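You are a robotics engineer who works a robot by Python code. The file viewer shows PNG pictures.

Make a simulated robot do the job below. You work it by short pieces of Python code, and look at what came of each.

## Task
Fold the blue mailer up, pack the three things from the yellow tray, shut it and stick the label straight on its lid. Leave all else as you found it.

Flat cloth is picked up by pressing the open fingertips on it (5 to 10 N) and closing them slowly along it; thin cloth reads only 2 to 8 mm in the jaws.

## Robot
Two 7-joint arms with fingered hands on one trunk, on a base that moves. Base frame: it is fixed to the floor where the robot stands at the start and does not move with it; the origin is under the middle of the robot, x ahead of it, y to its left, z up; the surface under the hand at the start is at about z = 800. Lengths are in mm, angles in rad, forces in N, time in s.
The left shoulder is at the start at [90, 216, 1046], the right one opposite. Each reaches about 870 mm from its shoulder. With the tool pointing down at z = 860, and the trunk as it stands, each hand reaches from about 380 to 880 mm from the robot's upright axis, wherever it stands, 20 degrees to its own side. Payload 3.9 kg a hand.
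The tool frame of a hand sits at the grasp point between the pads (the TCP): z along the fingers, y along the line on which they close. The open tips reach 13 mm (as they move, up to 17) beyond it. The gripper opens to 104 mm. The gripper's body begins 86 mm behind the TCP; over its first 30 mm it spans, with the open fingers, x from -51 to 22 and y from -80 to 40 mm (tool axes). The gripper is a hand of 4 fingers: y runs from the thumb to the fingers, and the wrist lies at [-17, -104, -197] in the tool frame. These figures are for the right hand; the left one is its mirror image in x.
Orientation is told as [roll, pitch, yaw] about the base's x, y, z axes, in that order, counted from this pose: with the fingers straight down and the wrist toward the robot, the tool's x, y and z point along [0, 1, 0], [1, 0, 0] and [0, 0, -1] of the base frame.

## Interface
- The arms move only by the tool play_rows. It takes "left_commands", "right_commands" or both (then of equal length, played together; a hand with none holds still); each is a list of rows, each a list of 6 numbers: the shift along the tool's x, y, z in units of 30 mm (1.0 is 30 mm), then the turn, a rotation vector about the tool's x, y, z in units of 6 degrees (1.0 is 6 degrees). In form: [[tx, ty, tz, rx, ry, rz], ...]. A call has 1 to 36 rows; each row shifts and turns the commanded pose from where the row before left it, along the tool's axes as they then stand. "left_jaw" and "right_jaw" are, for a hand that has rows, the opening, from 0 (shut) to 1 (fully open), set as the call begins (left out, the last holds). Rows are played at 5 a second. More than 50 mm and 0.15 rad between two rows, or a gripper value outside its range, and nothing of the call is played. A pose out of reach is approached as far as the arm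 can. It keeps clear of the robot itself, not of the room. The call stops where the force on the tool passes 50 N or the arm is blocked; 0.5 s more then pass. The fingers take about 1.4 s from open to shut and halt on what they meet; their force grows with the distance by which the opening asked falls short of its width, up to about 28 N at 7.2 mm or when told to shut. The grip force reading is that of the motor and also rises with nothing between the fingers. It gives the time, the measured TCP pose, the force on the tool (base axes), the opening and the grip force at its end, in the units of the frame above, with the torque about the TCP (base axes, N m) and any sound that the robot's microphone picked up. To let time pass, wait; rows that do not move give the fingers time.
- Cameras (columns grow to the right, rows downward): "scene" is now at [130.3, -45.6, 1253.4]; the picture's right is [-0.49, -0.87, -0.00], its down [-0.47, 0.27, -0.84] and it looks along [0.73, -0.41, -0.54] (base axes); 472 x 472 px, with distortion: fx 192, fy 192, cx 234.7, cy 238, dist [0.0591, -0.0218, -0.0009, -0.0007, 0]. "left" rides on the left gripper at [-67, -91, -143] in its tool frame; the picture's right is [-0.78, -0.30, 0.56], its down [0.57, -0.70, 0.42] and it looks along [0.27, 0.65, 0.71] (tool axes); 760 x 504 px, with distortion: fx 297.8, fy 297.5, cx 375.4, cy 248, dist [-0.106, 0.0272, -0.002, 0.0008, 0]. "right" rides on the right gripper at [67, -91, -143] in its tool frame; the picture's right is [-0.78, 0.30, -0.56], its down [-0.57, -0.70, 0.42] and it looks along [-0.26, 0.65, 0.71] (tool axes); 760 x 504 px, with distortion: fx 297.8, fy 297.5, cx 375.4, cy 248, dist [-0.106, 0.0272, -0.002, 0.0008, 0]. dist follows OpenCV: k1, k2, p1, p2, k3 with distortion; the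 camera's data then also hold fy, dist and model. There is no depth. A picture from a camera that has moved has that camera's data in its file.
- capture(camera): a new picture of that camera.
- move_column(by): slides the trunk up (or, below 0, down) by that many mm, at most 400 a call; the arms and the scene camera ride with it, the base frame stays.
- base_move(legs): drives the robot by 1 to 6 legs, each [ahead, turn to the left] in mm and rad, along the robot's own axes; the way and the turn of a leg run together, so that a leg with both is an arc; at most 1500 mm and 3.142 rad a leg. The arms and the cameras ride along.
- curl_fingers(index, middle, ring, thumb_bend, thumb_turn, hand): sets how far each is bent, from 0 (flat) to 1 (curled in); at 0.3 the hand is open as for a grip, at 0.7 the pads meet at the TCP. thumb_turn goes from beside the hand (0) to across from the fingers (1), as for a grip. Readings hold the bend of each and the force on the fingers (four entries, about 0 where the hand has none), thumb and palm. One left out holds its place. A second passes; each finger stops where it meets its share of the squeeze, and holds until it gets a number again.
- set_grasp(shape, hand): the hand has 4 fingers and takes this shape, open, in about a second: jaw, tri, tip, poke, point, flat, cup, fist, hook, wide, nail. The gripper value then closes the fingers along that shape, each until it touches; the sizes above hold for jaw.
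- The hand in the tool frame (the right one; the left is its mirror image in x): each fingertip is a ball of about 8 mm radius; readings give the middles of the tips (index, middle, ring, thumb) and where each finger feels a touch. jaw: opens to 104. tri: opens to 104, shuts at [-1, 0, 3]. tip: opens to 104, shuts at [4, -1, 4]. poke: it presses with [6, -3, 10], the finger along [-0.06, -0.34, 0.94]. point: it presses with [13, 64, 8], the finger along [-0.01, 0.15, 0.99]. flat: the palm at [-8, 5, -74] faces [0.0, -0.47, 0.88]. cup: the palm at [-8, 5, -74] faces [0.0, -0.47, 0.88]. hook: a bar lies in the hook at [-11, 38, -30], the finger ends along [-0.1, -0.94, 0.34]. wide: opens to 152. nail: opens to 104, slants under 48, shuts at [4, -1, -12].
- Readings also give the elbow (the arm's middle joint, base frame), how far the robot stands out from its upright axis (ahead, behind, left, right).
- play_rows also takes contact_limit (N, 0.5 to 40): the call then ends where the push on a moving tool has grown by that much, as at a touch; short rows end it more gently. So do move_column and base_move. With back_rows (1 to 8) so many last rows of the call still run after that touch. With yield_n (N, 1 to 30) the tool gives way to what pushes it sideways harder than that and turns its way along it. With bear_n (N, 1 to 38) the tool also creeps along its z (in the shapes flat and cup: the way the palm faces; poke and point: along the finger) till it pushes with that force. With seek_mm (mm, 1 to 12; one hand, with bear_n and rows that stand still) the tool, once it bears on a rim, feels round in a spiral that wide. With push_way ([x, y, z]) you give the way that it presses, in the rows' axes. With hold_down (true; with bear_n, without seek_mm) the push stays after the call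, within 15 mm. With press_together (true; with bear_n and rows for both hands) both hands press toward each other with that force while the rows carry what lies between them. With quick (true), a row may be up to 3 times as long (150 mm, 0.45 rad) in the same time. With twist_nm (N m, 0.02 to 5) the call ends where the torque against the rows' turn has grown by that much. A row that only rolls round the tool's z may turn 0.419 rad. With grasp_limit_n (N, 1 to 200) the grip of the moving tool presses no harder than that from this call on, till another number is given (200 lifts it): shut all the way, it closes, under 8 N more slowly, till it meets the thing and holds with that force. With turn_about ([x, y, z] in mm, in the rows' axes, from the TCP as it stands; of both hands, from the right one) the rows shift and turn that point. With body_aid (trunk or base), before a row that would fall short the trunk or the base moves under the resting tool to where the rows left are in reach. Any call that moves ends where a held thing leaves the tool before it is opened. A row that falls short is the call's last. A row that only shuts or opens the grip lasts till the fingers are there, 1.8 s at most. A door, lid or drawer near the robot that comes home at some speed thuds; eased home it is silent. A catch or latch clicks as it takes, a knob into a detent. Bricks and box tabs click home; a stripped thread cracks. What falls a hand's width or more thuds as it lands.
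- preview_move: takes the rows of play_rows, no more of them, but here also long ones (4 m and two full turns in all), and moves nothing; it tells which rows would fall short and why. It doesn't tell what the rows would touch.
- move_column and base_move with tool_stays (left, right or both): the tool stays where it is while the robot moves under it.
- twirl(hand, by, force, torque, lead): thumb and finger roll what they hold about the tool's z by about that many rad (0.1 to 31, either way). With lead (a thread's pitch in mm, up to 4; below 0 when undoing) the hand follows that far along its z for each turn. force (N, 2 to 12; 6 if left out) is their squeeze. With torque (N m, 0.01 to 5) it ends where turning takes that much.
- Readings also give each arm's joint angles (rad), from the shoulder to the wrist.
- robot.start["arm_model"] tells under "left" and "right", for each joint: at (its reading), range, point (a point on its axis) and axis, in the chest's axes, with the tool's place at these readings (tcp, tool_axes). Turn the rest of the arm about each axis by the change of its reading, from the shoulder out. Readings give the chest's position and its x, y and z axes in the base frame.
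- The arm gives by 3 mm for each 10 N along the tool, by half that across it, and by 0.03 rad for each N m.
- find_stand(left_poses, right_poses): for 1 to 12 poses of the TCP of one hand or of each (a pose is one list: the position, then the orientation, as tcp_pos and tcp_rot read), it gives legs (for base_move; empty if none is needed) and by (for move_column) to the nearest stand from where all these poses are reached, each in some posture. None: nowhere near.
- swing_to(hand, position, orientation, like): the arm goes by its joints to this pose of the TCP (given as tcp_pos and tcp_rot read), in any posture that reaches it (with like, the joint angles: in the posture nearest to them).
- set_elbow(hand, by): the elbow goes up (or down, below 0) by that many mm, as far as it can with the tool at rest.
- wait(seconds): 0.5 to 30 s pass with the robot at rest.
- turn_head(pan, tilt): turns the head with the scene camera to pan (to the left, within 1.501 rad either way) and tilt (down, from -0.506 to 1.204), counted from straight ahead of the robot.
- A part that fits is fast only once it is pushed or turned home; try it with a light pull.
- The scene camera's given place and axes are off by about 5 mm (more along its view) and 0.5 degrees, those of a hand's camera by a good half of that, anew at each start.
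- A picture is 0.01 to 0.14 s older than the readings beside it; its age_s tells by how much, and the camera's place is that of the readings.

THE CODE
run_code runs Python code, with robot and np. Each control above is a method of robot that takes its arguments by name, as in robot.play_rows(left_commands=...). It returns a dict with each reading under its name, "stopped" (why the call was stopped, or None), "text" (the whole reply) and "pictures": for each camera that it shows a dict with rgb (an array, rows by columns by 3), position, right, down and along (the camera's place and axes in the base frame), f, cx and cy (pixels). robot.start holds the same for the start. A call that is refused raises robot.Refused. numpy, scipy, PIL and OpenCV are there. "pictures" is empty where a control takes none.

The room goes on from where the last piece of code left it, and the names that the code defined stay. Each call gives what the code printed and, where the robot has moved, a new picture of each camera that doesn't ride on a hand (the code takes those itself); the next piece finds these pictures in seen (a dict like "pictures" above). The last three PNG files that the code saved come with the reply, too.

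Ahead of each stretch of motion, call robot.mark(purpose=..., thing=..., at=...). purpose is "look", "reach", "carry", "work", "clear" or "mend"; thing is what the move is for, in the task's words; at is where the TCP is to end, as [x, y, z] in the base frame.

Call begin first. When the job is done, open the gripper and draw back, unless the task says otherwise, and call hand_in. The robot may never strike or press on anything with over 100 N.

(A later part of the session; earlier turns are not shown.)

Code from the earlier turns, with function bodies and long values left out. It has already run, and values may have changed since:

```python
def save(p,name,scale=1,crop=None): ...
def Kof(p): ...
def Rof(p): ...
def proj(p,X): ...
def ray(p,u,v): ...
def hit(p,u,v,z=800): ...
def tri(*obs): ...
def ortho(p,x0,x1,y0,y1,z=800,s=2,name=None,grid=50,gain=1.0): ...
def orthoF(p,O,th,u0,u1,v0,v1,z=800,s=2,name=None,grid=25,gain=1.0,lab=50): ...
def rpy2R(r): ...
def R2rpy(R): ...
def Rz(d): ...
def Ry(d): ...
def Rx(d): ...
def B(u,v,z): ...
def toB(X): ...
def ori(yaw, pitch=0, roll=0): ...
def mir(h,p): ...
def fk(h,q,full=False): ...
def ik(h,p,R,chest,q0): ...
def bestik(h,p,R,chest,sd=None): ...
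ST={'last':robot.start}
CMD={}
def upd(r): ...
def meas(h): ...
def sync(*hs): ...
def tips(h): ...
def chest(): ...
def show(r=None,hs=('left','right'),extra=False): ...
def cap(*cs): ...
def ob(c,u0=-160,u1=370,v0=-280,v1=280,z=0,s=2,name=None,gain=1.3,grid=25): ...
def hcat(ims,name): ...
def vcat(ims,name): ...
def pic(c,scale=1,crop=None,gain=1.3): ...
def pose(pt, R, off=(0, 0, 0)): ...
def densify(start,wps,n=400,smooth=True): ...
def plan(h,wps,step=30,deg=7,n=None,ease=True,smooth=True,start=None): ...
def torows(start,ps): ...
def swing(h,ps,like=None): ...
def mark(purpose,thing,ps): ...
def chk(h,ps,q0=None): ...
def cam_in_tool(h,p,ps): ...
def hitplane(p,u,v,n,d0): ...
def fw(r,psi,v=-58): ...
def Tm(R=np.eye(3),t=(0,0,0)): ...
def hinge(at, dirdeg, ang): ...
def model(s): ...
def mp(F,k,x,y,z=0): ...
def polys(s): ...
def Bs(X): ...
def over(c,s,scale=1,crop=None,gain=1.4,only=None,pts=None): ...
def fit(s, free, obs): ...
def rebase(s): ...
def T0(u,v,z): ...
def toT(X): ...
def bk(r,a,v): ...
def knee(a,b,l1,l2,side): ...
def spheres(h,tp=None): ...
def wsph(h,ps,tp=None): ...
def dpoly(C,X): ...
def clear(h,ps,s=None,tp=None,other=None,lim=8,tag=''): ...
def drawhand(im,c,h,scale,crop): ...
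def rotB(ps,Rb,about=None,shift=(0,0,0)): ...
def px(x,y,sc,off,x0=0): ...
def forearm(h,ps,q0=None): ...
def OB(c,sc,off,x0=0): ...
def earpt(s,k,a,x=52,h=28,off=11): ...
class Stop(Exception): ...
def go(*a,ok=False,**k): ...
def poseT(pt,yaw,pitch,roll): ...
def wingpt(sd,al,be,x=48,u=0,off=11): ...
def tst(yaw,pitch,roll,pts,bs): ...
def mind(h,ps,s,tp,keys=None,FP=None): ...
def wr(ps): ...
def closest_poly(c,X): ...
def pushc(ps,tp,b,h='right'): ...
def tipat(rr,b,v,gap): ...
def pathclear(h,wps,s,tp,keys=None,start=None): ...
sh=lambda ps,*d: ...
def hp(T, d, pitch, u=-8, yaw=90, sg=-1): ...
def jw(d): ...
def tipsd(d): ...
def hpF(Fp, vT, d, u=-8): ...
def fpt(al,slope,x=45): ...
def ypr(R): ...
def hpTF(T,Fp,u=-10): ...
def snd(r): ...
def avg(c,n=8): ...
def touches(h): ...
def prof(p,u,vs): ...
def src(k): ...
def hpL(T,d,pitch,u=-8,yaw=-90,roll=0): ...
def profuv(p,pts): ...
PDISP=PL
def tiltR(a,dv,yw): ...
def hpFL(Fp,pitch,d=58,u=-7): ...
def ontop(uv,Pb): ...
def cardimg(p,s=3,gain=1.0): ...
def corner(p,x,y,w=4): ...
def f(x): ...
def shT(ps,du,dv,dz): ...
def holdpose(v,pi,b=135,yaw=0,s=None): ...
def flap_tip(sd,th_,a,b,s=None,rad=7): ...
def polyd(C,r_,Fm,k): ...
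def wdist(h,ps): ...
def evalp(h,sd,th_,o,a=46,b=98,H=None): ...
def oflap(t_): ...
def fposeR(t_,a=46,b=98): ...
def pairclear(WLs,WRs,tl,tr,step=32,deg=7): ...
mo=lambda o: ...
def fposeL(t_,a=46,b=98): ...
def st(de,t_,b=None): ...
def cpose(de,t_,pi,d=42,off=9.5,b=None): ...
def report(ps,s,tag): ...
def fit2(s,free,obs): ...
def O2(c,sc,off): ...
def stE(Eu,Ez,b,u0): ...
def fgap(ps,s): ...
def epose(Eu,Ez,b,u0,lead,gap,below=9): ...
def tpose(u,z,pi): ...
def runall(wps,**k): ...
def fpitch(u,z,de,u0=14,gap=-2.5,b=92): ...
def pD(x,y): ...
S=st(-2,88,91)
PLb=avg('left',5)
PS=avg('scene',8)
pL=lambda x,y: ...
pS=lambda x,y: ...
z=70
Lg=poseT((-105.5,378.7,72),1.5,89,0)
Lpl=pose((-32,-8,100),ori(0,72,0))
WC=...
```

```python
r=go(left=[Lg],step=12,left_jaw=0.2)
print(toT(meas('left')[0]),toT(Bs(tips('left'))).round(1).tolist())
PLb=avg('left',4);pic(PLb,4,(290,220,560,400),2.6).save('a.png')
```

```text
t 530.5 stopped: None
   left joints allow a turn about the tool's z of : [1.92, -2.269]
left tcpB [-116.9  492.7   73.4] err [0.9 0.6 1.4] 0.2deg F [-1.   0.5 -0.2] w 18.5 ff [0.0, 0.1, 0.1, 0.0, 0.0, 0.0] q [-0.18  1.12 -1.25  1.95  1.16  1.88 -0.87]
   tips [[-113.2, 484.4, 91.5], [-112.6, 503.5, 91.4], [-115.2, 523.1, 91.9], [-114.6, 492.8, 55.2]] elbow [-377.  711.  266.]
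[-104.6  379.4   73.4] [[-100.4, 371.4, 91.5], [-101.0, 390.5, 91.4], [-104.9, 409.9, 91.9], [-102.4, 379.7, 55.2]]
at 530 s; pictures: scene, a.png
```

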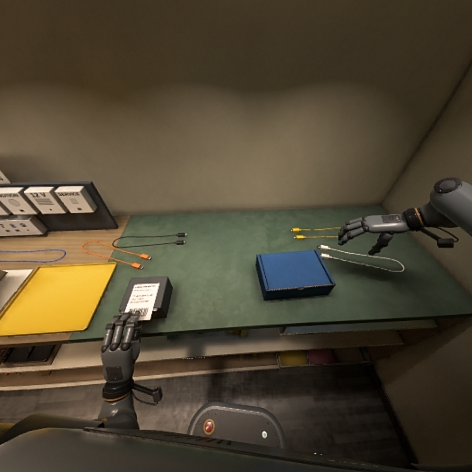

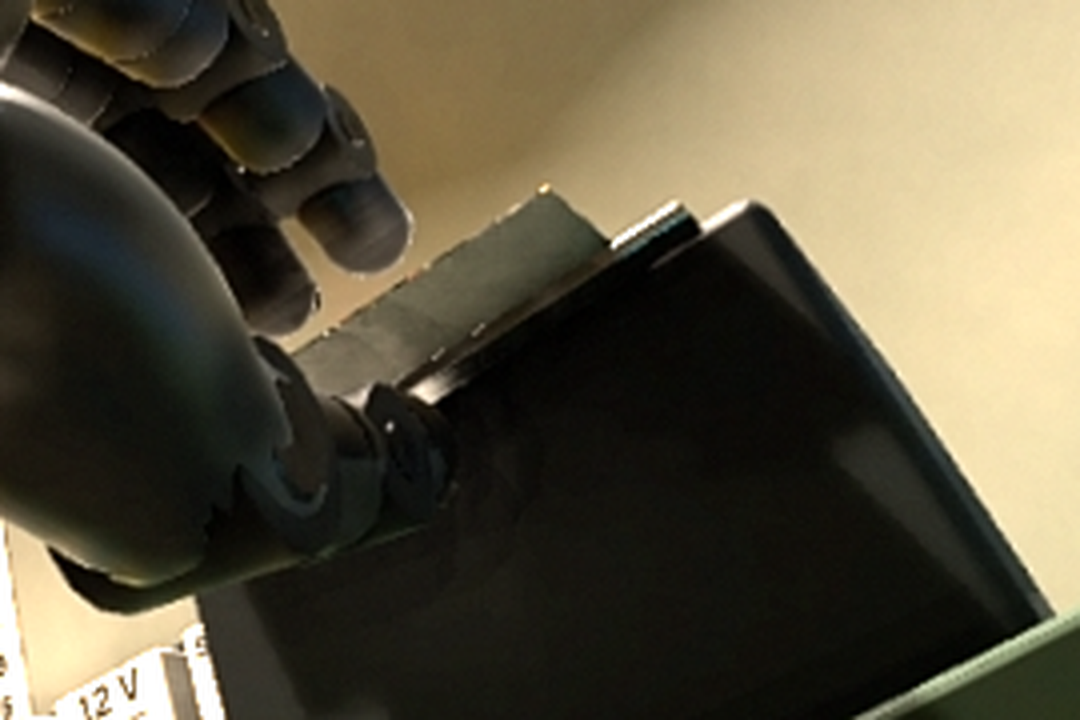

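```python
r=go(left=[shT(CMD['left'],-1,-0.5,-1.2)],hold=6,left_jaw=0.0,grasp_limit_n=200)
print(ST['last']['left_fingertips'])
A0_=avg('left',3)
mark('carry','label',Lpl)
r=go(left=[shT(CMD['left'],-8,0,14)],step=4,ease=False,contact_limit=6)
if r['stopped']: sync('left','right')
PLb=avg('left',3);PS=avg('scene',6)
hcat([pic(A0_,2.6,(290,220,560,400),2.6),pic(PLb,2.6,(290,220,560,400),2.6)],'a.png');pic(PS,9,(95,268,190,350),1.0).save('b.png')
```

```text
t 532.0 stopped: None
   left_mean force : [0.85, -0.96, 1.03]
   left_touch : [[-7.0, 1.0, 3.9], [10.7, 0.1, 3.4], [29.8, 1.8, 0.0], [0.6, 1.4, 2.0]]
   right_mean force : [0.29, -0.24, -0.08]
   left joints allow a turn about the tool's z of : [1.92, -2.269]
left tcpB [-118.8  491.8   71.5] err [0.1 0.2 0.7] 0.5deg F [ 3.2 -1.1  2. ] w 0.0 ff [14.2, 6.8, 4.9, 0.0, 24.0, 0.1] q [-0.2   1.1  -1.22  1.94  1.15  1.87 -0.87]
   tips [[-115.9, 484.7, 78.0], [-115.4, 502.7, 78.6], [-117.2, 521.4, 78.1], [-117.4, 492.0, 66.3]] elbow [-382.  706.  259.]
[[-7.0, 6.6, 3.1], [11.0, 7.1, 2.8], [29.7, 6.4, 0.2], [0.2, -5.2, 1.4]]
t 533.5 stopped: None
   left_touch : [[-7.0, 0.8, 3.3], [11.6, 2.5, 2.5], None, [0.3, 1.2, 2.1]]
   left joints allow a turn about the tool's z of : [1.92, -2.094]
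left tcpB [-127.   490.7   85.5] err [-0.2 -1.4  0.7] 0.3deg F [-0.3 -0.6 -0.2] w 0.0 ff [14.3, 8.4, 0.2, 0.1, 23.3, 0.0] q [-0.37  1.09 -1.05  2.    1.07  1.78 -0.85]
   tips [[-124.1, 483.5, 92.0], [-123.0, 501.8, 93.0], [-127.8, 520.3, 87.8], [-125.5, 490.6, 81.7]] elbow [-418.  709.  262.]
at 534 s; pictures: scene, a.png, b.png
```

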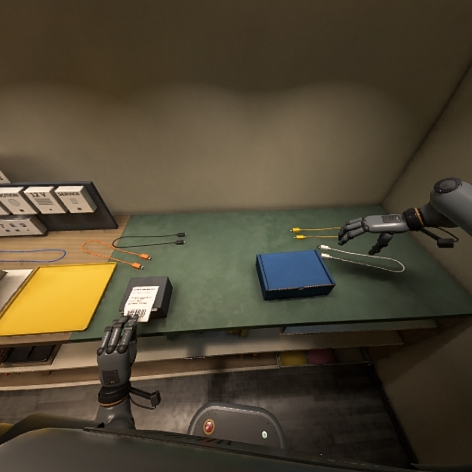

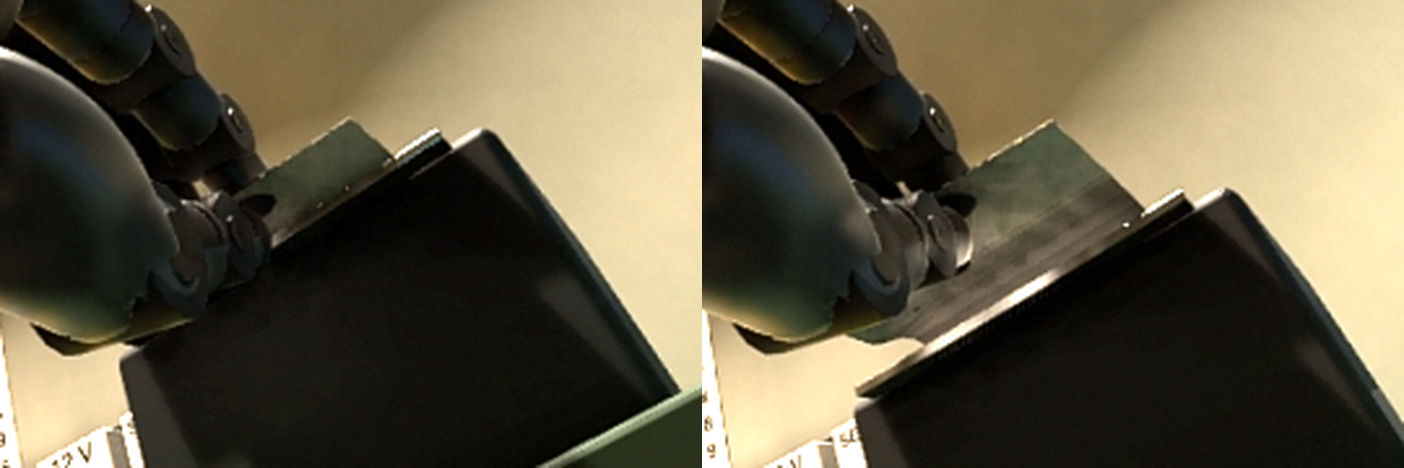

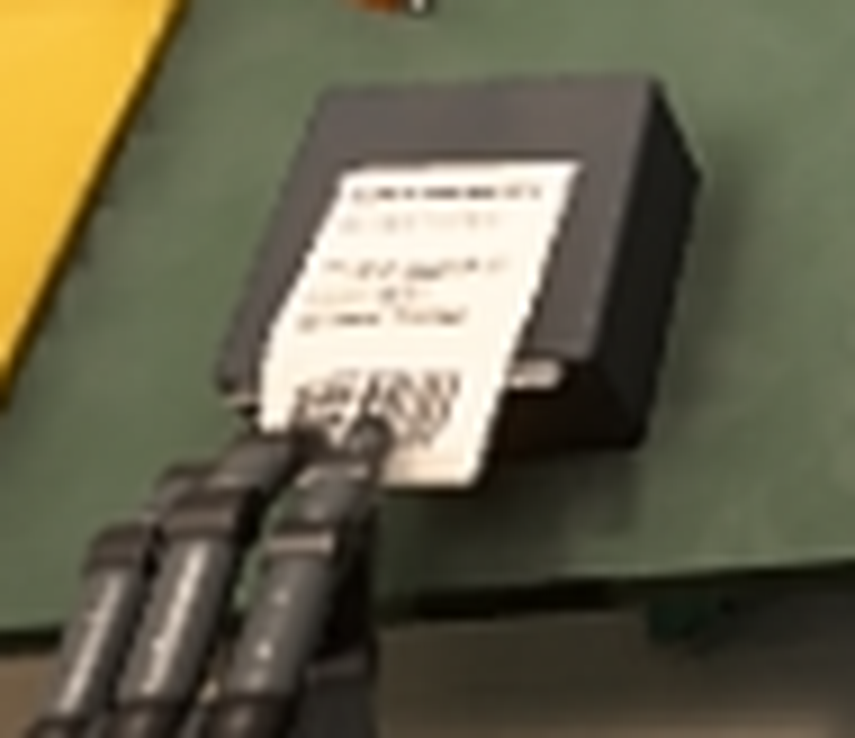

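```python
print(ST['last']['left_bend'])
r=upd(robot.curl_fingers(ring=0.45,hand='left'));show(r,('left',));print(ST['last']['left_bend'])
PLb=avg('left',3);PS=avg('scene',6)
pic(PLb,4,(290,220,560,400),2.8).save('a.png');pic(PS,9,(95,268,190,350),1.0).save('b.png')
```

```text
[0.71, 0.7, 0.72, 0.72, 1.0]
t 534.5 stopped: None
   left_mean force : [-0.12, -0.18, -0.29]
   left_touch : [[-6.9, 1.1, 2.4], [10.9, 1.2, 2.9], None, [0.5, 0.9, 2.2]]
   right_mean force : [-0.16, -0.01, 0.1]
left tcpB [-126.8  490.8   85.5] err [ 0.  -1.3  0.7] 0.3deg F [-0.1 -0.5  0. ] w 0.0 ff [14.9, 8.4, 0.0, 0.0, 23.1, 0.0] q [-0.37  1.09 -1.05  2.    1.07  1.78 -0.85]
   tips [[-123.9, 483.7, 92.0], [-122.9, 502.0, 93.0], [-123.5, 522.3, 112.7], [-125.3, 490.8, 81.7]] elbow [-418.  713.  265.]
[0.71, 0.7, 0.54, 0.72, 1.0]
at 535 s; pictures: scene, a.png, b.png
```

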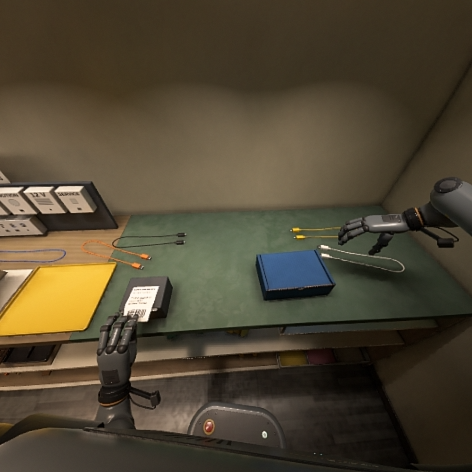

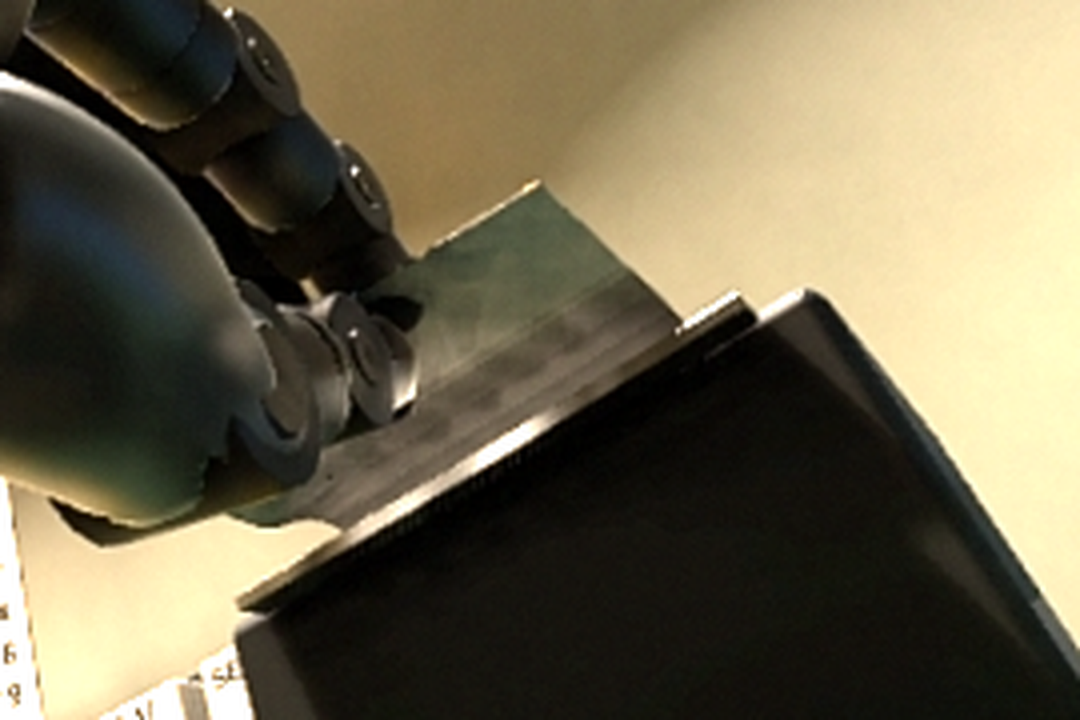

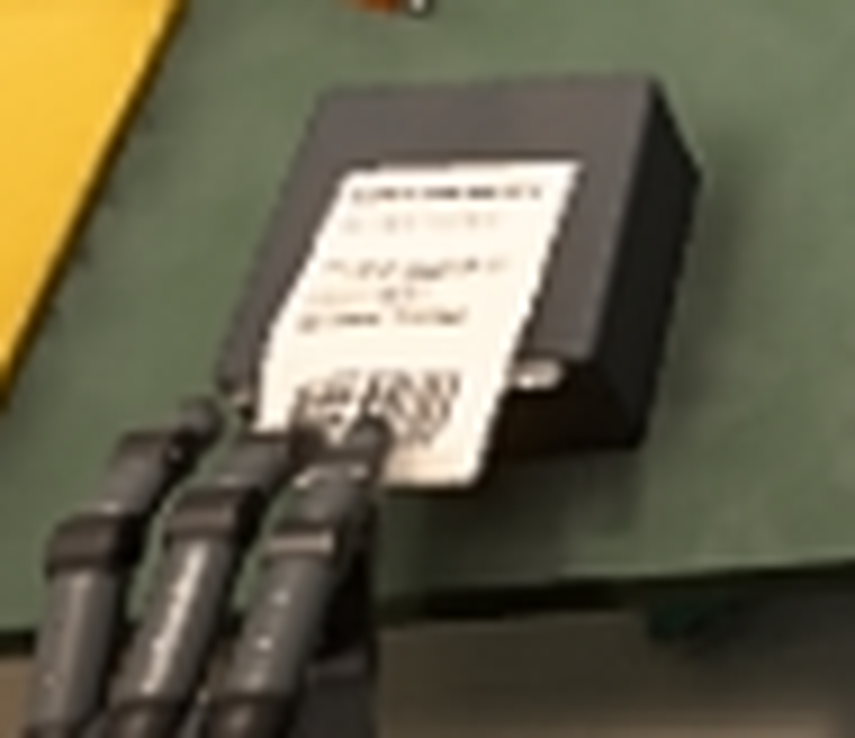

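```python
r=go(left=[poseT((-122,376,125),1.5,88,0),poseT((-122,365,165),2,87,0)],step=12)
PLb=avg('left',3);PS=avg('scene',6);PRb=avg('right',4)
pic(PLb,2.4,(250,180,660,480),2.4).save('a.png');pic(PS,7,(80,255,200,370),1.0).save('b.png');pic(PRb,6,(200,0,350,80),1.6).save('c.png')
```

```text
t 536.8 stopped: None
   left_touch : [[-7.5, 0.9, 2.6], [11.1, 2.3, 2.7], None, [-0.6, 0.9, 2.2]]
   left joints allow a turn about the tool's z of : [1.047, -1.047]
left tcpB [-136.3  479.6  166.4] err [-1.1  0.1  1.4] 0.4deg F [-0.6 -0.   0.4] w 0.0 ff [15.6, 8.9, 0.1, 0.0, 24.2, 0.0] q [-0.55  1.26 -0.91  2.35  1.08  1.69 -0.98]
   tips [[-133.1, 472.4, 172.8], [-132.1, 490.7, 173.8], [-132.1, 510.8, 198.7], [-135.9, 479.4, 162.3]] elbow [-432.  736.  320.]
at 537 s; pictures: scene, a.png, b.png, c.png
```

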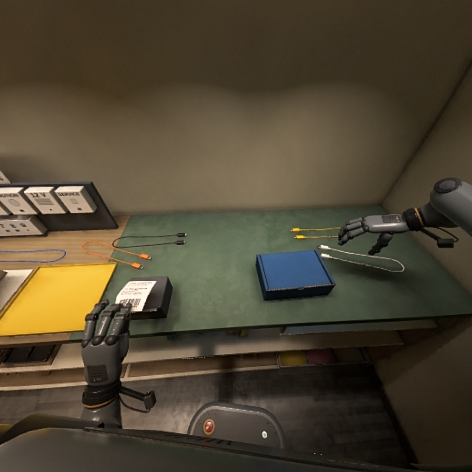

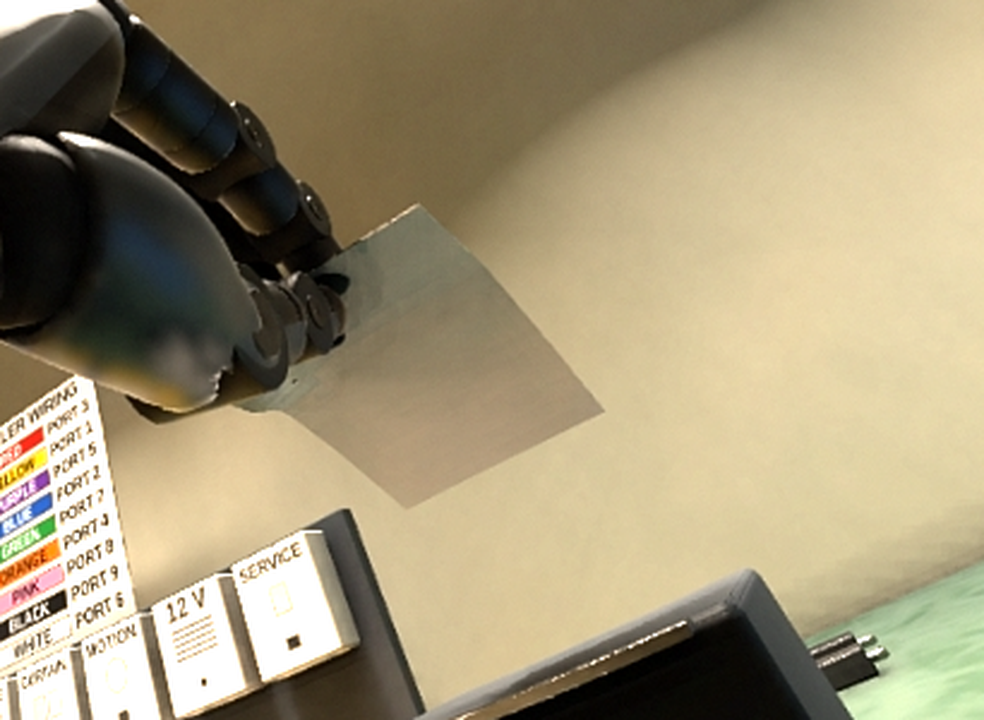

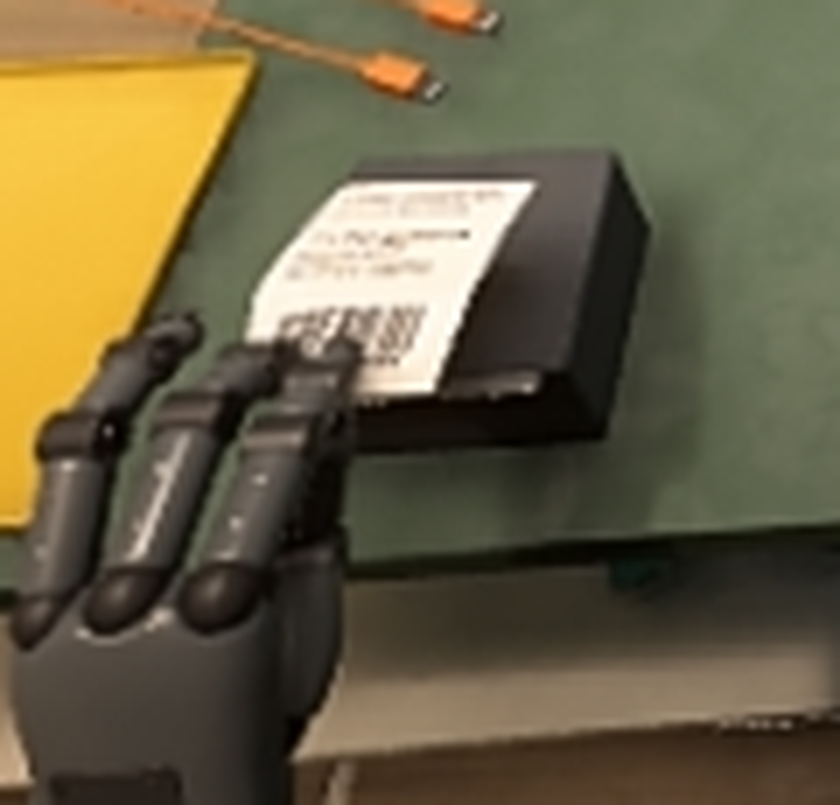

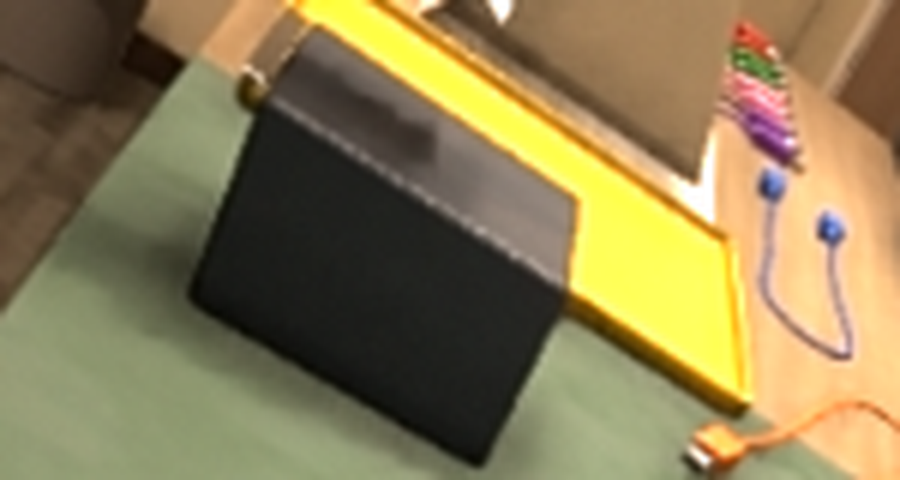

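```python
pL=lambda x,y:px(x,y,2.4,(250,180));pS=lambda x,y:px(x,y,7,(80,255))
m=meas('left');LAB={}
for nm,l,s_ in (('FR',pL(604,411),pS(538,183)),('FL',pL(408,508),pS(345,184)),('NR',pL(418,205),pS(432,393)),('KR',pL(484,265),pS(463,312)),('KL',pL(276,408),pS(250,298))):
    X,e=tri((PLb,*l),(PS,*s_));LAB[nm]=m[1].T@(X-m[0]);print(nm,toT(X).round(1),e,'tool',LAB[nm].round(1))
print(toT(m[0]),np.linalg.norm(LAB['FR']-LAB['FL']),np.linalg.norm(LAB['FR']-LAB['KR'])+np.linalg.norm(LAB['NR']-LAB['KR']))
pic(PRb,4,(180,80,380,320),1.8).save('a.png');pic(PS,10,(245,240,345,310),1.6).save('b.png')
```

```text
FR [-28.  329.  127.8] [0.8, 0.8] tool [-39.2 -33.4  95.9]
FL [-27.9 404.4 131.7] [0.2, 0.2] tool [ 36.2 -29.8  98. ]
NR [-132.8  325.2  164.9] [0.5, 0.5] tool [-39.5  -1.8 -10.9]
KR [-100.5  326.   159. ] [0.9, 0.9] tool [-39.8  -6.   21.7]
KL [-92.7 402.4 161.1] [1.1, 1.1] tool [36.3 -3.8 31.8]
[-123.1  365.1  166.4] 75.50501216847525 111.90324833663323
at 537 s; pictures: a.png, b.png
```

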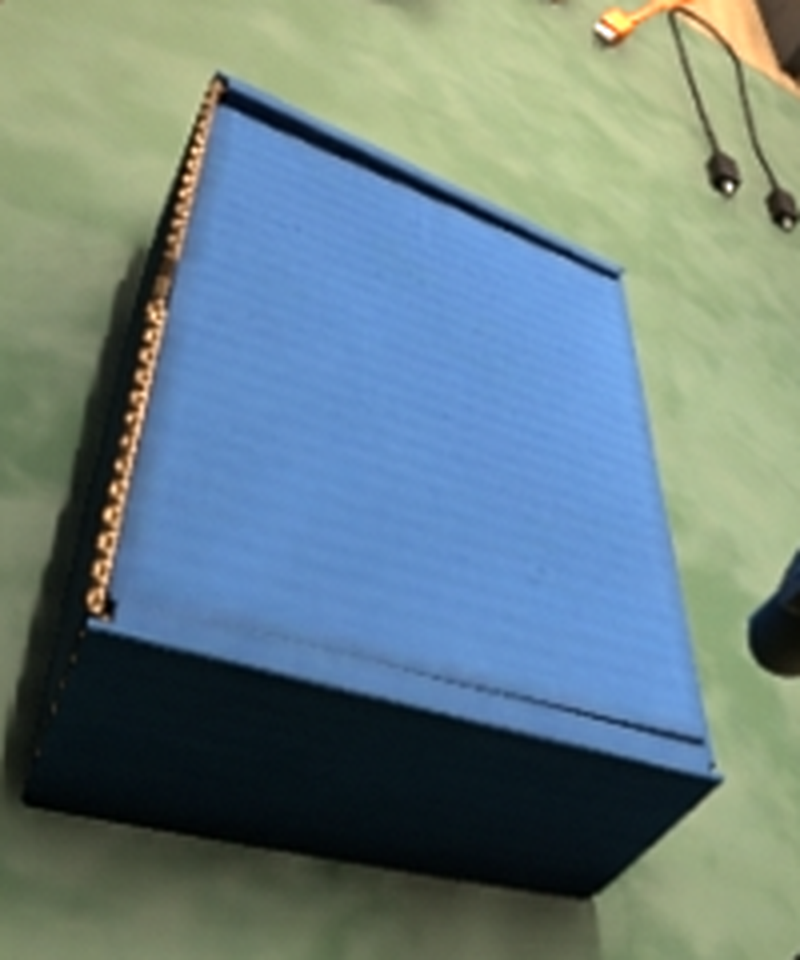

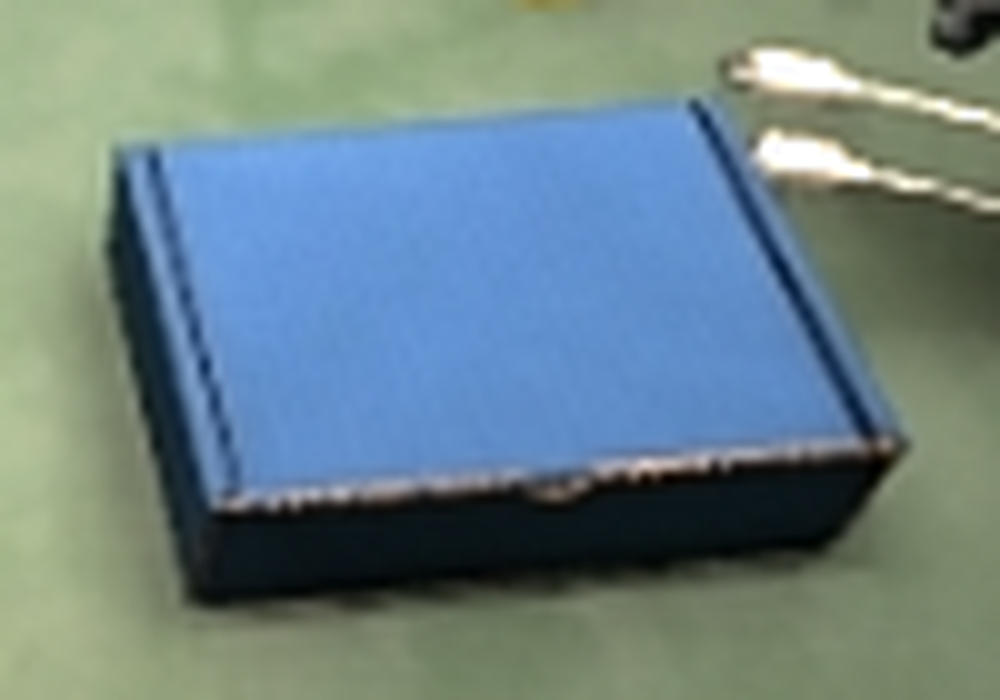

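```python
a_=O2(PRb,4,(180,80));s_=O2(PS,10,(245,240))
obs=[a_('oL',(70,75.5,-0.5),217,72),a_('oL',(70,-75.5,-0.5),624,268),a_('oR',(70,-75.5,-0.5),87,624),a_('oR',(70,75.5,-0.5),722,779),a_('oR',(-2,-75.5,-0.5),24,801),a_('oR',(-2,75.5,-0.5),594,897),a_('lid',(0,-102,-2.5),703,738),a_('lid',(143.5,102,-2.5),222,104),a_('lid',(0,102,-2.5),620,280)]
Sx=fit2(S,['u','v','yaw','b','lid'],obs)
obs2=[s_('oL',(70,75.5,-0.5),212,513),s_('oL',(70,-75.5,-0.5),115,152),s_('oR',(70,-75.5,-0.5),907,443),s_('oL',(-2,75.5,-0.5),192,603),s_('oR',(-2,-75.5,-0.5),828,545)]
Sy=fit2(S,['u','v','yaw'],obs2)
S=rebase(Sx)
F,_=model(S);print('lid',mp(F,'lid',0,0,-2.5),mp(F,'lid',143.5,0,-2.5))
Lhov=pose((-40,-8,185),ori(1.4,80,0))
WC=[pose((-125,330,185),ori(0,84,0)),pose((-80,120,190),ori(1,81,0)),Lhov]
go(left=WC,step=30,preview=True)
```

```text
{'u': 6.6, 'v': -2.4, 'yaw': 1.1, 'b': 92.2, 'lid': 89.9} delta -2.1 res [ 0.3 -1.1  1.   0.3  1.1 -1.7  1.8 -0.9 -1.8  1.6 -1.2  1.7  1.2 -0.9 -1.1 -0.4  0.3  0.1]
{'u': 3.3, 'v': -0.9, 'yaw': 1.5} delta -2.0 res [ 0.1 -0.3  0.3 -1.  -0.1 -0.5 -0.3  1.3  0.1  0.3]
frame {'O': array([ 537.4, -415.1,  803. ]), 'th': -11.6}
lid [70.8  0.  70.4] [-72.6   0.   65.2]
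19 rows: left hand would fall short: row 18 (row 18: the arm would meet the robot's body; short by 22.0 mm and 0.0 rad; another posture of the arm reaches the last pose; with body_aid the robot looks for a place from which the rows are in reach)
left fingertips at the last pose, as now bent (base frame): [[497.0, -424.0, 993.0], [500.0, -406.0, 994.0], [506.0, -386.0, 1019.0], [494.0, -416.0, 984.0]]
at 537 s; pictures: scene
```

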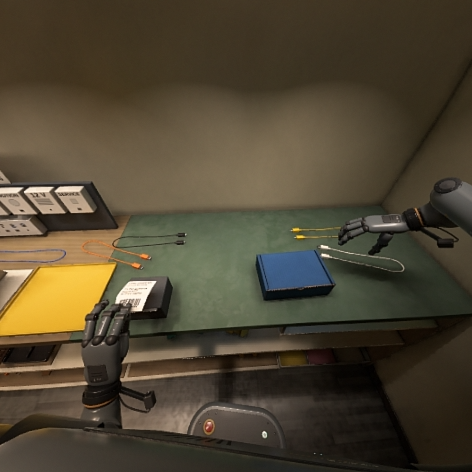

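```python
def p6(ps): return [float(x) for x in ps[0]]+[float(x) for x in R2rpy(ps[1])]
LP=[pose((-42,-8,135),ori(1.4,80,0)),pose((-36,-8,105),ori(1.4,78,0)),pose((-100,20,130),ori(1.4,78,0))]
RP=[pose((45,-8,80),ori(65,12,4)),pose((45,-20,130),ori(65,12,4))]
r_=robot.find_stand(left_poses=[p6(x) for x in LP],right_poses=[p6(x) for x in RP]);print(r_['text'])
for pi,z_,v_ in ((80,130,-8),(72,130,-8),(65,130,-8),(72,110,0),(65,110,0),(65,110,15),(72,110,15)):
    WC=[pose((-125,330,175),ori(0,82,0)),pose((-70,120,165),ori(1,pi,0)),pose((-38,v_,z_),ori(1.4,pi,0))]
    print(pi,z_,v_,end=' ');r_=robot.preview_move(left_commands=torows(CMD['left'],plan('left',WC,30,7)));print(r_['text'].split('\n')[0][:260])
print([toB(hit(PS,*q,800.5)).round() for q in ((383,206),(440,270),(470,312))])
l=ST['last'];print({k:l[k] for k in l if 'stand' in k or 'base' in k or 'chest' in k or 'column' in k or 'trunk' in k})
```

```text
legs: [[0.0, -1.571], [75.0, 0.0], [0.0, 1.571]]
by: -100.0
80 130 -8 left hand would fall short: row 17 (row 17: the arm would meet the robot's body; short by 6.0 mm and 0.0 rad; the last pose is in reach with the trunk moved by -100.0 mm; with body_aid the robot looks for a place from which the rows are in reach)
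72 130 -8 left hand would fall short: row 17 (row 17: the arm would meet the robot's body; short by 7.0 mm and 0.0 rad; the last pose is in reach with the trunk moved by -50.0 mm; with body_aid the robot looks for a place from which the rows are in reach)
65 130 -8 left hand would fall short: row 18 (row 18: the arm would meet the robot's body; short by 22.0 mm and 0.0 rad; another posture of the arm reaches the last pose; with body_aid the robot looks for a place from which the rows are in reach)
72 110 0 left hand would fall short: row 17 (row 17: the arm would meet the robot's body; short by 18.0 mm and 0.0 rad; the last pose is in reach with the trunk moved by -50.0 mm; with body_aid the robot looks for a place from which the rows are in reach)
65 110 0 left hand would fall short: row 18 (row 18: the arm would meet the robot's body; short by 24.0 mm and 0.0 rad; another posture of the arm reaches the last pose; with body_aid the robot looks for a place from which the rows are in reach)
65 110 15 left hand would fall short: row 18 (row 18: the arm would meet the robot's body; short by 21.0 mm and 0.0 rad; another posture of the arm reaches the last pose; with body_aid the robot looks for a place from which the rows are in reach)
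72 110 15 left hand would fall short: row 18 (row 18: the arm would meet the robot's body; short by 10.0 mm and 0.0 rad; the last pose is in reach with the trunk moved by -50.0 mm; with body_aid the robot looks for a place from which the rows are in reach)
[array([ 376., -622.,   -2.]), array([ -25., -575.,   -2.]), array([-185., -536.,   -2.])]
{'trunk travel left (down, up)': [-667.0, 273.0], 'stands out': [665.0, 242.0, 562.0, 539.0], 'chest position': [98.0, -52.9, 1215.0], 'chest axes': [[0.9148, -0.404, -0.0001], [0.404, 0.9148, 0.0], [0.0001, -0.0001, 1.0]]}
at 537 s; pictures: scene
```

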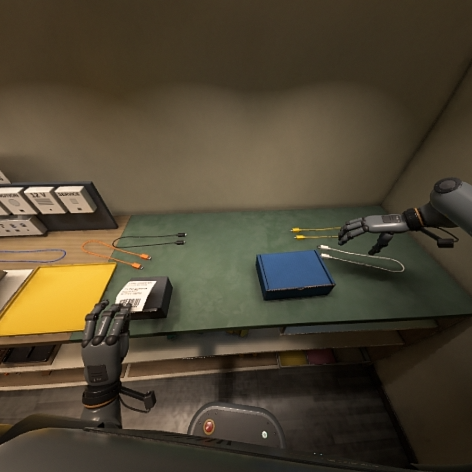

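```python
AX=np.array([98.0,-52.9,0])
def unturn(ps,a,dz=0):
    R_=Rz(-np.degrees(a));return (AX+R_@(ps[0]-AX)-[0,0,dz],R_@ps[1])
def turned(ps,a): return unturn(ps,-a)
for a in (-0.15,-0.2,-0.26,-0.32):
    WC=[pose((-75,140,165),ori(-2,82,0))]+LP[:2]+[LP[2]]
    WRp=[pose((-10,-200,150),ori(60,12,0)),RP[1],RP[0]]
    r_=robot.preview_move(left_commands=torows(CMD['left'],plan('left',[unturn(x,a) for x in WC],30,7)));print(a,'L',r_['text'].split('\n')[0][:200])
    sync('right');r_=robot.preview_move(right_commands=torows(CMD['right'],plan('right',[unturn(x,a) for x in WRp],30,7)));print('   R',r_['text'].split('\n')[0][:200])
    m=turned(meas('right'),a);C,r2,n2=wsph('right',m);print('   right hand min v %.0f'%(C[:,1]-r2).min(),toB(m[0]).round(),'left',toB(turned(meas('left'),a)[0]).round())
```

```text
-0.15 L every row is in reach
   R every row is in reach
   right hand min v -446 [ -59. -270.  145.] left [-105.  427.  166.]
-0.2 L every row is in reach
   R every row is in reach
   right hand min v -464 [ -86. -292.  145.] left [-98. 407. 166.]
-0.26 L every row is in reach
   R every row is in reach
   right hand min v -483 [-120. -316.  145.] left [-90. 382. 166.]
-0.32 L every row is in reach
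   R every row is in reach
   right hand min v -500 [-156. -338.  145.] left [-84. 357. 166.]
at 537 s; pictures: scene
```

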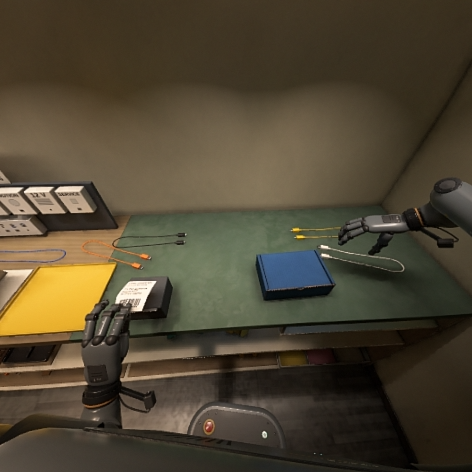

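```python
mark('carry','label',LP[1])
r=upd(robot.base_move(legs=[[0,-0.18]]));sync('left','right');show(r)
assert not r['stopped']
Rside=pose((35,-175,150),ori(62,12,0))
WC=[pose((-75,170,165),ori(-3,83,0)),pose((-44,-8,135),ori(1.4,80,0))]
pairclear(WC,[Rside],tipsd(16),tipsd(60))
r_=go(left=WC,right=[Rside],step=28,preview=True)
assert 'every row is in reach' in r_['text']
r=go(left=WC,right=[Rside],step=28,right_jaw=0.3,hold=2)
PLb=avg('left',3);PS=avg('scene',6);PRb=avg('right',5)
pic(PLb,1.4,None,1.8).save('a.png');pic(PS,6,(170,200,330,340),1.2).save('b.png');pic(PRb,2.8,(130,0,500,330),1.3).save('c.png')
```

```text
t 538.2 stopped: None
   left_touch : [[-7.2, 1.6, 3.1], [10.5, 1.5, 2.8], None, [-0.1, 0.7, 2.4]]
left tcpB [-100.5  413.4  165.7] err [0. 0. 0.] 0.0deg F [-0.9 -0.3  0.5] w 0.0 ff [15.6, 8.9, 0.0, 0.1, 24.4, 0.0] q [-0.55  1.26 -0.91  2.35  1.08  1.69 -0.98]
   tips [[-98.8, 405.8, 172.1], [-94.3, 423.5, 173.1], [-90.4, 443.2, 198.0], [-100.2, 413.2, 161.6]] elbow [-340.  725.  321.]
right tcpB [ -76.3 -284.3  144.7] err [0. 0. 0.] 0.0deg F [ 0.3  0.1 -0.4] w 84.7 ff [0.0, 0.0, 0.0, 0.0, 0.0, 0.0] q [ 0.81  1.19 -0.72  1.21  2.21 -1.31 -1.32]
   tips [[-56.0, -238.9, 151.6], [-38.5, -251.6, 151.6], [-21.3, -265.8, 154.5], [-104.5, -322.0, 130.8]] elbow [-451. -252.  367.]
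hand-hand [619, 590, 553, 516, 479, 442, 405, 368, 332, 296, 261, 227, 194, 164, 143, 134]
18 rows: every row is in reach
left fingertips at the last pose, as now bent (base frame): [[494.0, -421.0, 945.0], [498.0, -403.0, 946.0], [504.0, -383.0, 971.0], [492.0, -414.0, 935.0]]
right fingertips at the last pose, as now bent (base frame): [[560.0, -548.0, 959.0], [577.0, -562.0, 959.0], [594.0, -578.0, 963.0], [507.0, -630.0, 940.0]]
t 543.2 stopped: None
   left_mean force : [-0.15, 0.01, -0.23]
   left_touch : [[-6.9, 0.8, 3.6], [11.2, 1.7, 3.7], None, [-0.2, 1.0, 1.9]]
   right_mean force : [-0.11, 0.28, -0.1]
   left joints allow a turn about the tool's z of : [1.222, 0.0]
   right joints allow a turn about the tool's z of : [3.84, -0.349]
left tcpB [-45.   -8.  135.8] err [-1.  -0.   0.8] 0.5deg F [-0.   0.7 -0.1] w 0.0 ff [15.4, 8.8, 0.0, 0.0, 23.5, 0.0] q [ 0.42 -0.07 -1.18  1.36  1.44  1.68 -1.62]
   tips [[-40.8, -15.0, 141.8], [-40.6, 3.3, 142.6], [-38.7, 23.5, 167.3], [-45.1, -8.2, 131.7]] elbow [-262.  346.  153.]
right tcpB [  35.1 -174.9  150.2] err [0.1 0.1 0.2] 0.3deg F [0.4 0.3 0.3] w 32.5 ff [0.1, 0.1, 0.0, 0.0, 0.0, 0.0] q [ 1.05  0.85 -0.81  1.04  2.05 -1.31 -1.26]
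   tips [[37.9, -149.5, 151.5], [55.9, -158.7, 152.0], [74.2, -169.3, 154.5], [23.1, -195.5, 141.7]] elbow [-350. -209.  355.]
at 543 s; pictures: scene, a.png, b.png, c.png
```

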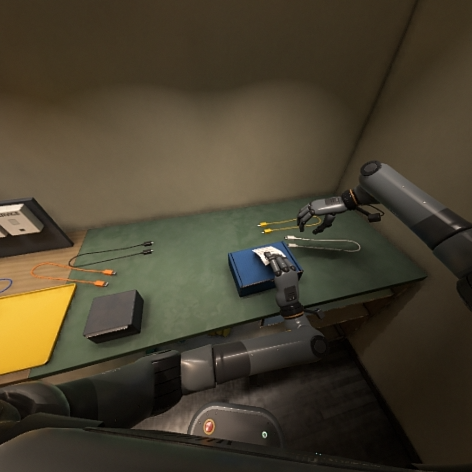

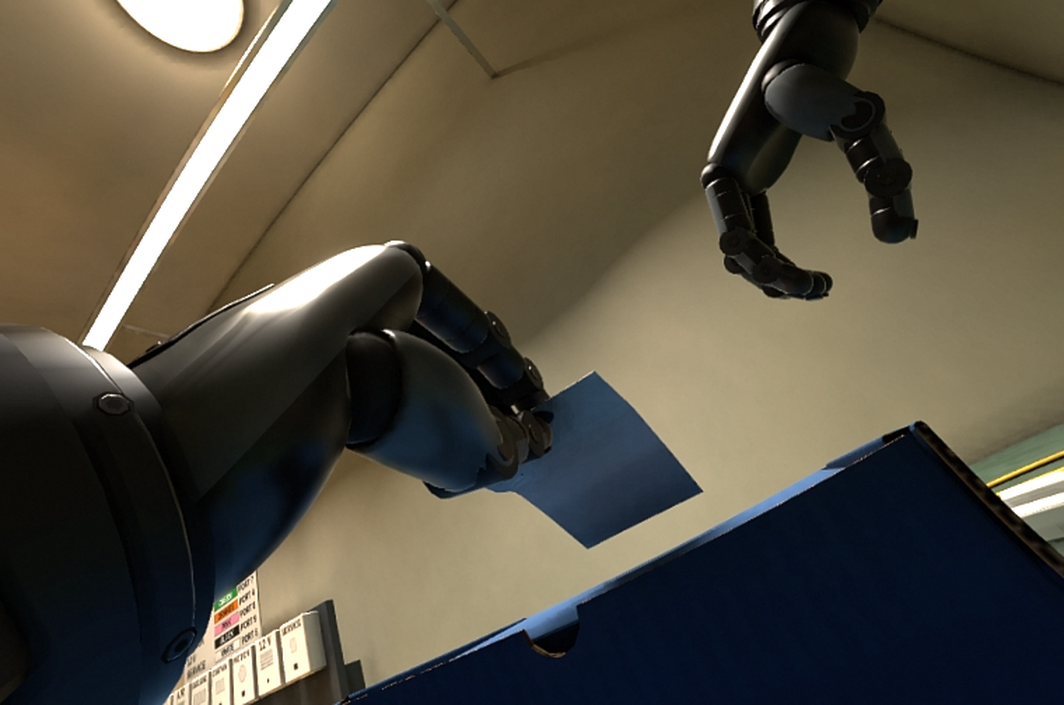

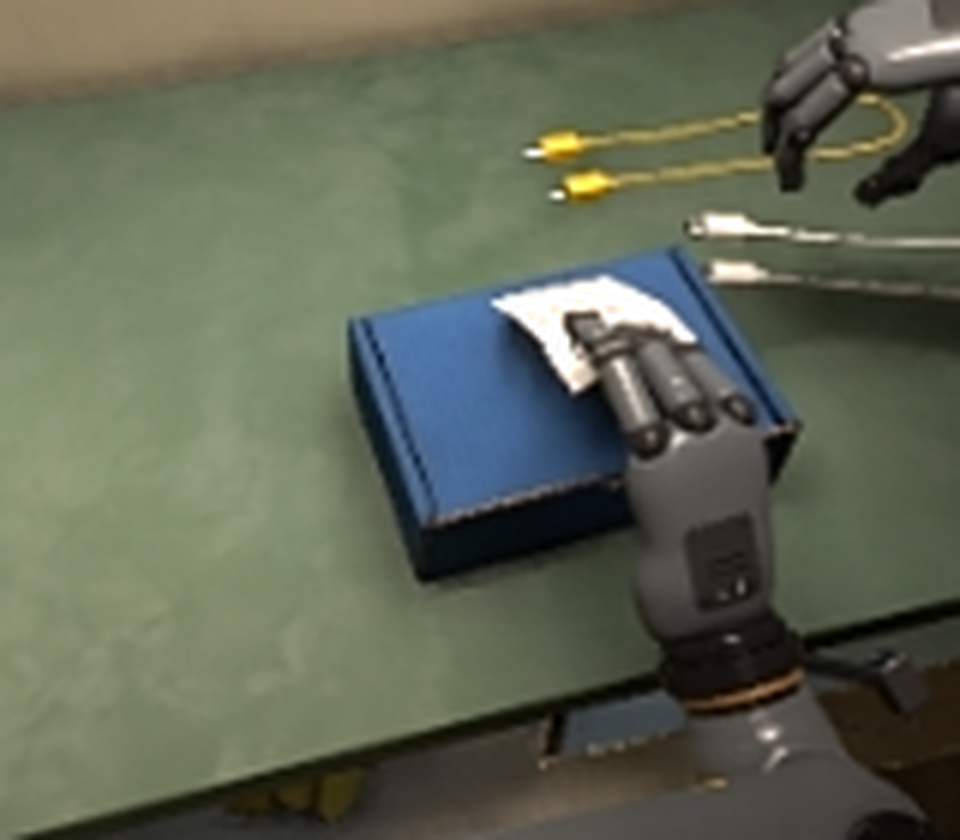

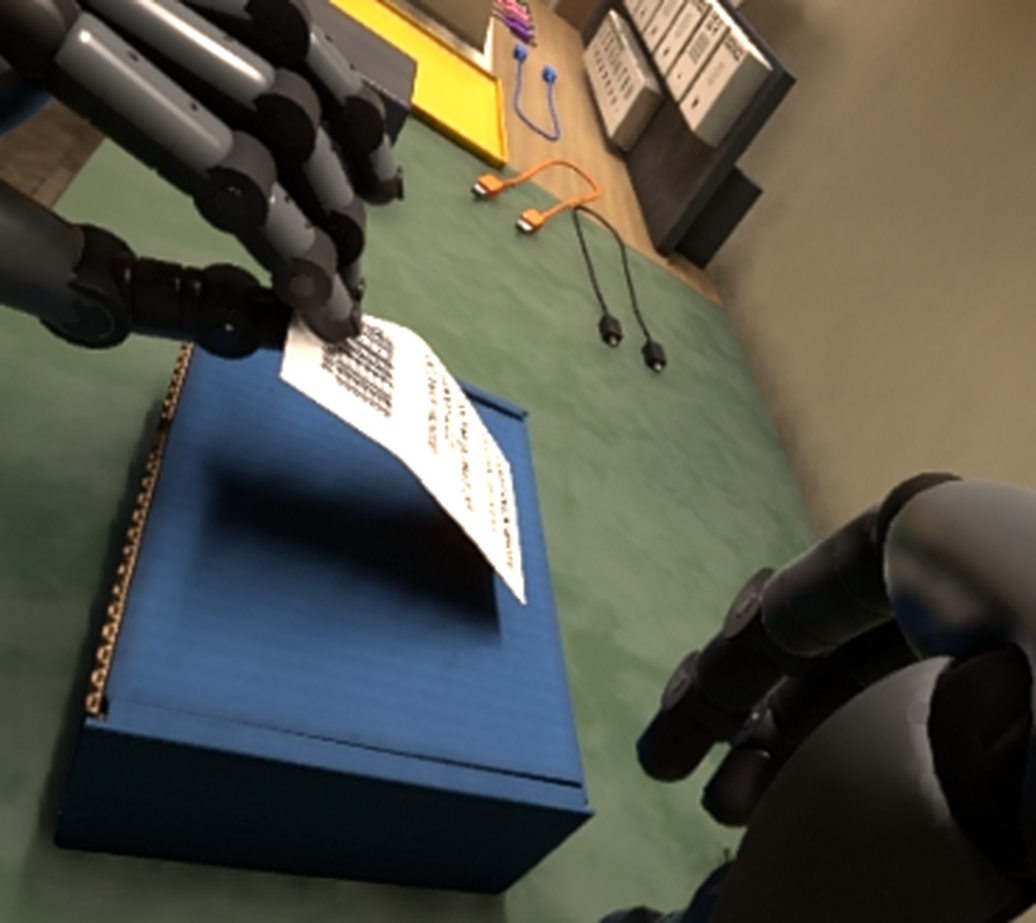

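```python
a_=O2(PRb,2.8,(130,0));s_=O2(PS,6,(170,200));l_=O2(PLb,1.4,(0,0))
obsR=[a_('oL',(70,-75.5,-0.5),529,413),a_('oR',(70,-75.5,-0.5),87,719),a_('oR',(70,75.5,-0.5),593,813),a_('oR',(-2,-75.5,-0.5),55,845),a_('oR',(-2,75.5,-0.5),503,891),a_('lid',(0,-102,-2.5),582,783),a_('f',(67.5,110,-1.25),95,712)]
obsS=[s_('oL',(70,75.5,-0.5),419,526),s_('oL',(70,-75.5,-0.5),347,320),s_('oR',(70,-75.5,-0.5),801,425),s_('oL',(-2,75.5,-0.5),417,580),s_('oR',(70,75.5,-0.5),685,247)]
obsL=[l_('oR',(70,-75.5,-0.5),920,421),l_('oL',(70,75.5,-0.5),345,699)]
for o in (obsR,obsS,obsR+obsS+obsL): Sx=fit2(S,['u','v','yaw'],o)
pR=lambda x,y:px(x,y,2.8,(130,0));pL=lambda x,y:px(x,y,1.4,(0,0));pS=lambda x,y:px(x,y,6,(170,200))
Q_={}
for nm,o in (('FR',[(PRb,*pR(526,603)),(PLb,*pL(703,491)),(PS,*pS(606,276))]),('FL',[(PRb,*pR(509,463)),(PLb,*pL(588,547)),(PS,*pS(491,301))]),('NR',[(PRb,*pR(280,377)),(PLb,*pL(594,372))])):
    X,e=tri(*o);X2,e2=tri(*o[:2]);Q_[nm]=toB(X);print(nm,toB(X).round(1),e,toB(X2).round(1),e2)
d=Q_['FL']-Q_['FR'];print('far edge yaw',np.degrees(np.arctan2(-d[0],d[1])),'roll',np.degrees(np.arctan2(d[2],d[1])));d=Q_['FR']-Q_['NR'];print('right edge yaw',np.degrees(np.arctan2(d[1],d[0])))
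hcat([pic(PRb,10,(295,150,335,230),1.0),pic(PLb,8,(405,330,525,410),2.5)],'a.png')
```

```text
{'u': 1.3, 'v': 1.1, 'yaw': 0.1} delta -2.1 res [ 0.6  0.   1.4 -0.5  2.  -1.2 -0.4  1.1 -1.1  2.   0.3 -1.7 -1.8 -0.2]
{'u': -3.5, 'v': 1.8, 'yaw': -1.0} delta -2.1 res [ 0.  -0.5  0.4 -0.9 -0.1  0.4  0.   1.3 -0.4 -0.6]
{'u': 3.3, 'v': -0.9, 'yaw': -0.9} delta -2.1 res [ 3.2  2.5  1.4  0.3  2.6  1.7 -0.4  1.8 -0.7  4.7  1.1  1.1 -1.7  0.6  0.2 -2.4  0.6 -2.3 -0.4 -1.4  0.2 -0.6 -0.7 -2.  -5.3 -5.7 -5.5  2. ]
FR [ 45.3 -44.2  87.5] [1.5, 0.5, 1.2] [ 46.6 -43.7  87.6] [0.8, 0.8]
FL [44.8 31.4 90.1] [1.0, 1.3, 1.6] [45.2 30.7 90.8] [0.8, 0.8]
NR [-54.1 -46.1 137.3] [0.7, 0.7] [-54.1 -46.1 137.3] [0.7, 0.7]
far edge yaw 0.3793113221936571 roll 1.990913072583138
right edge yaw 1.133862455378383
at 543 s; pictures: a.png
```

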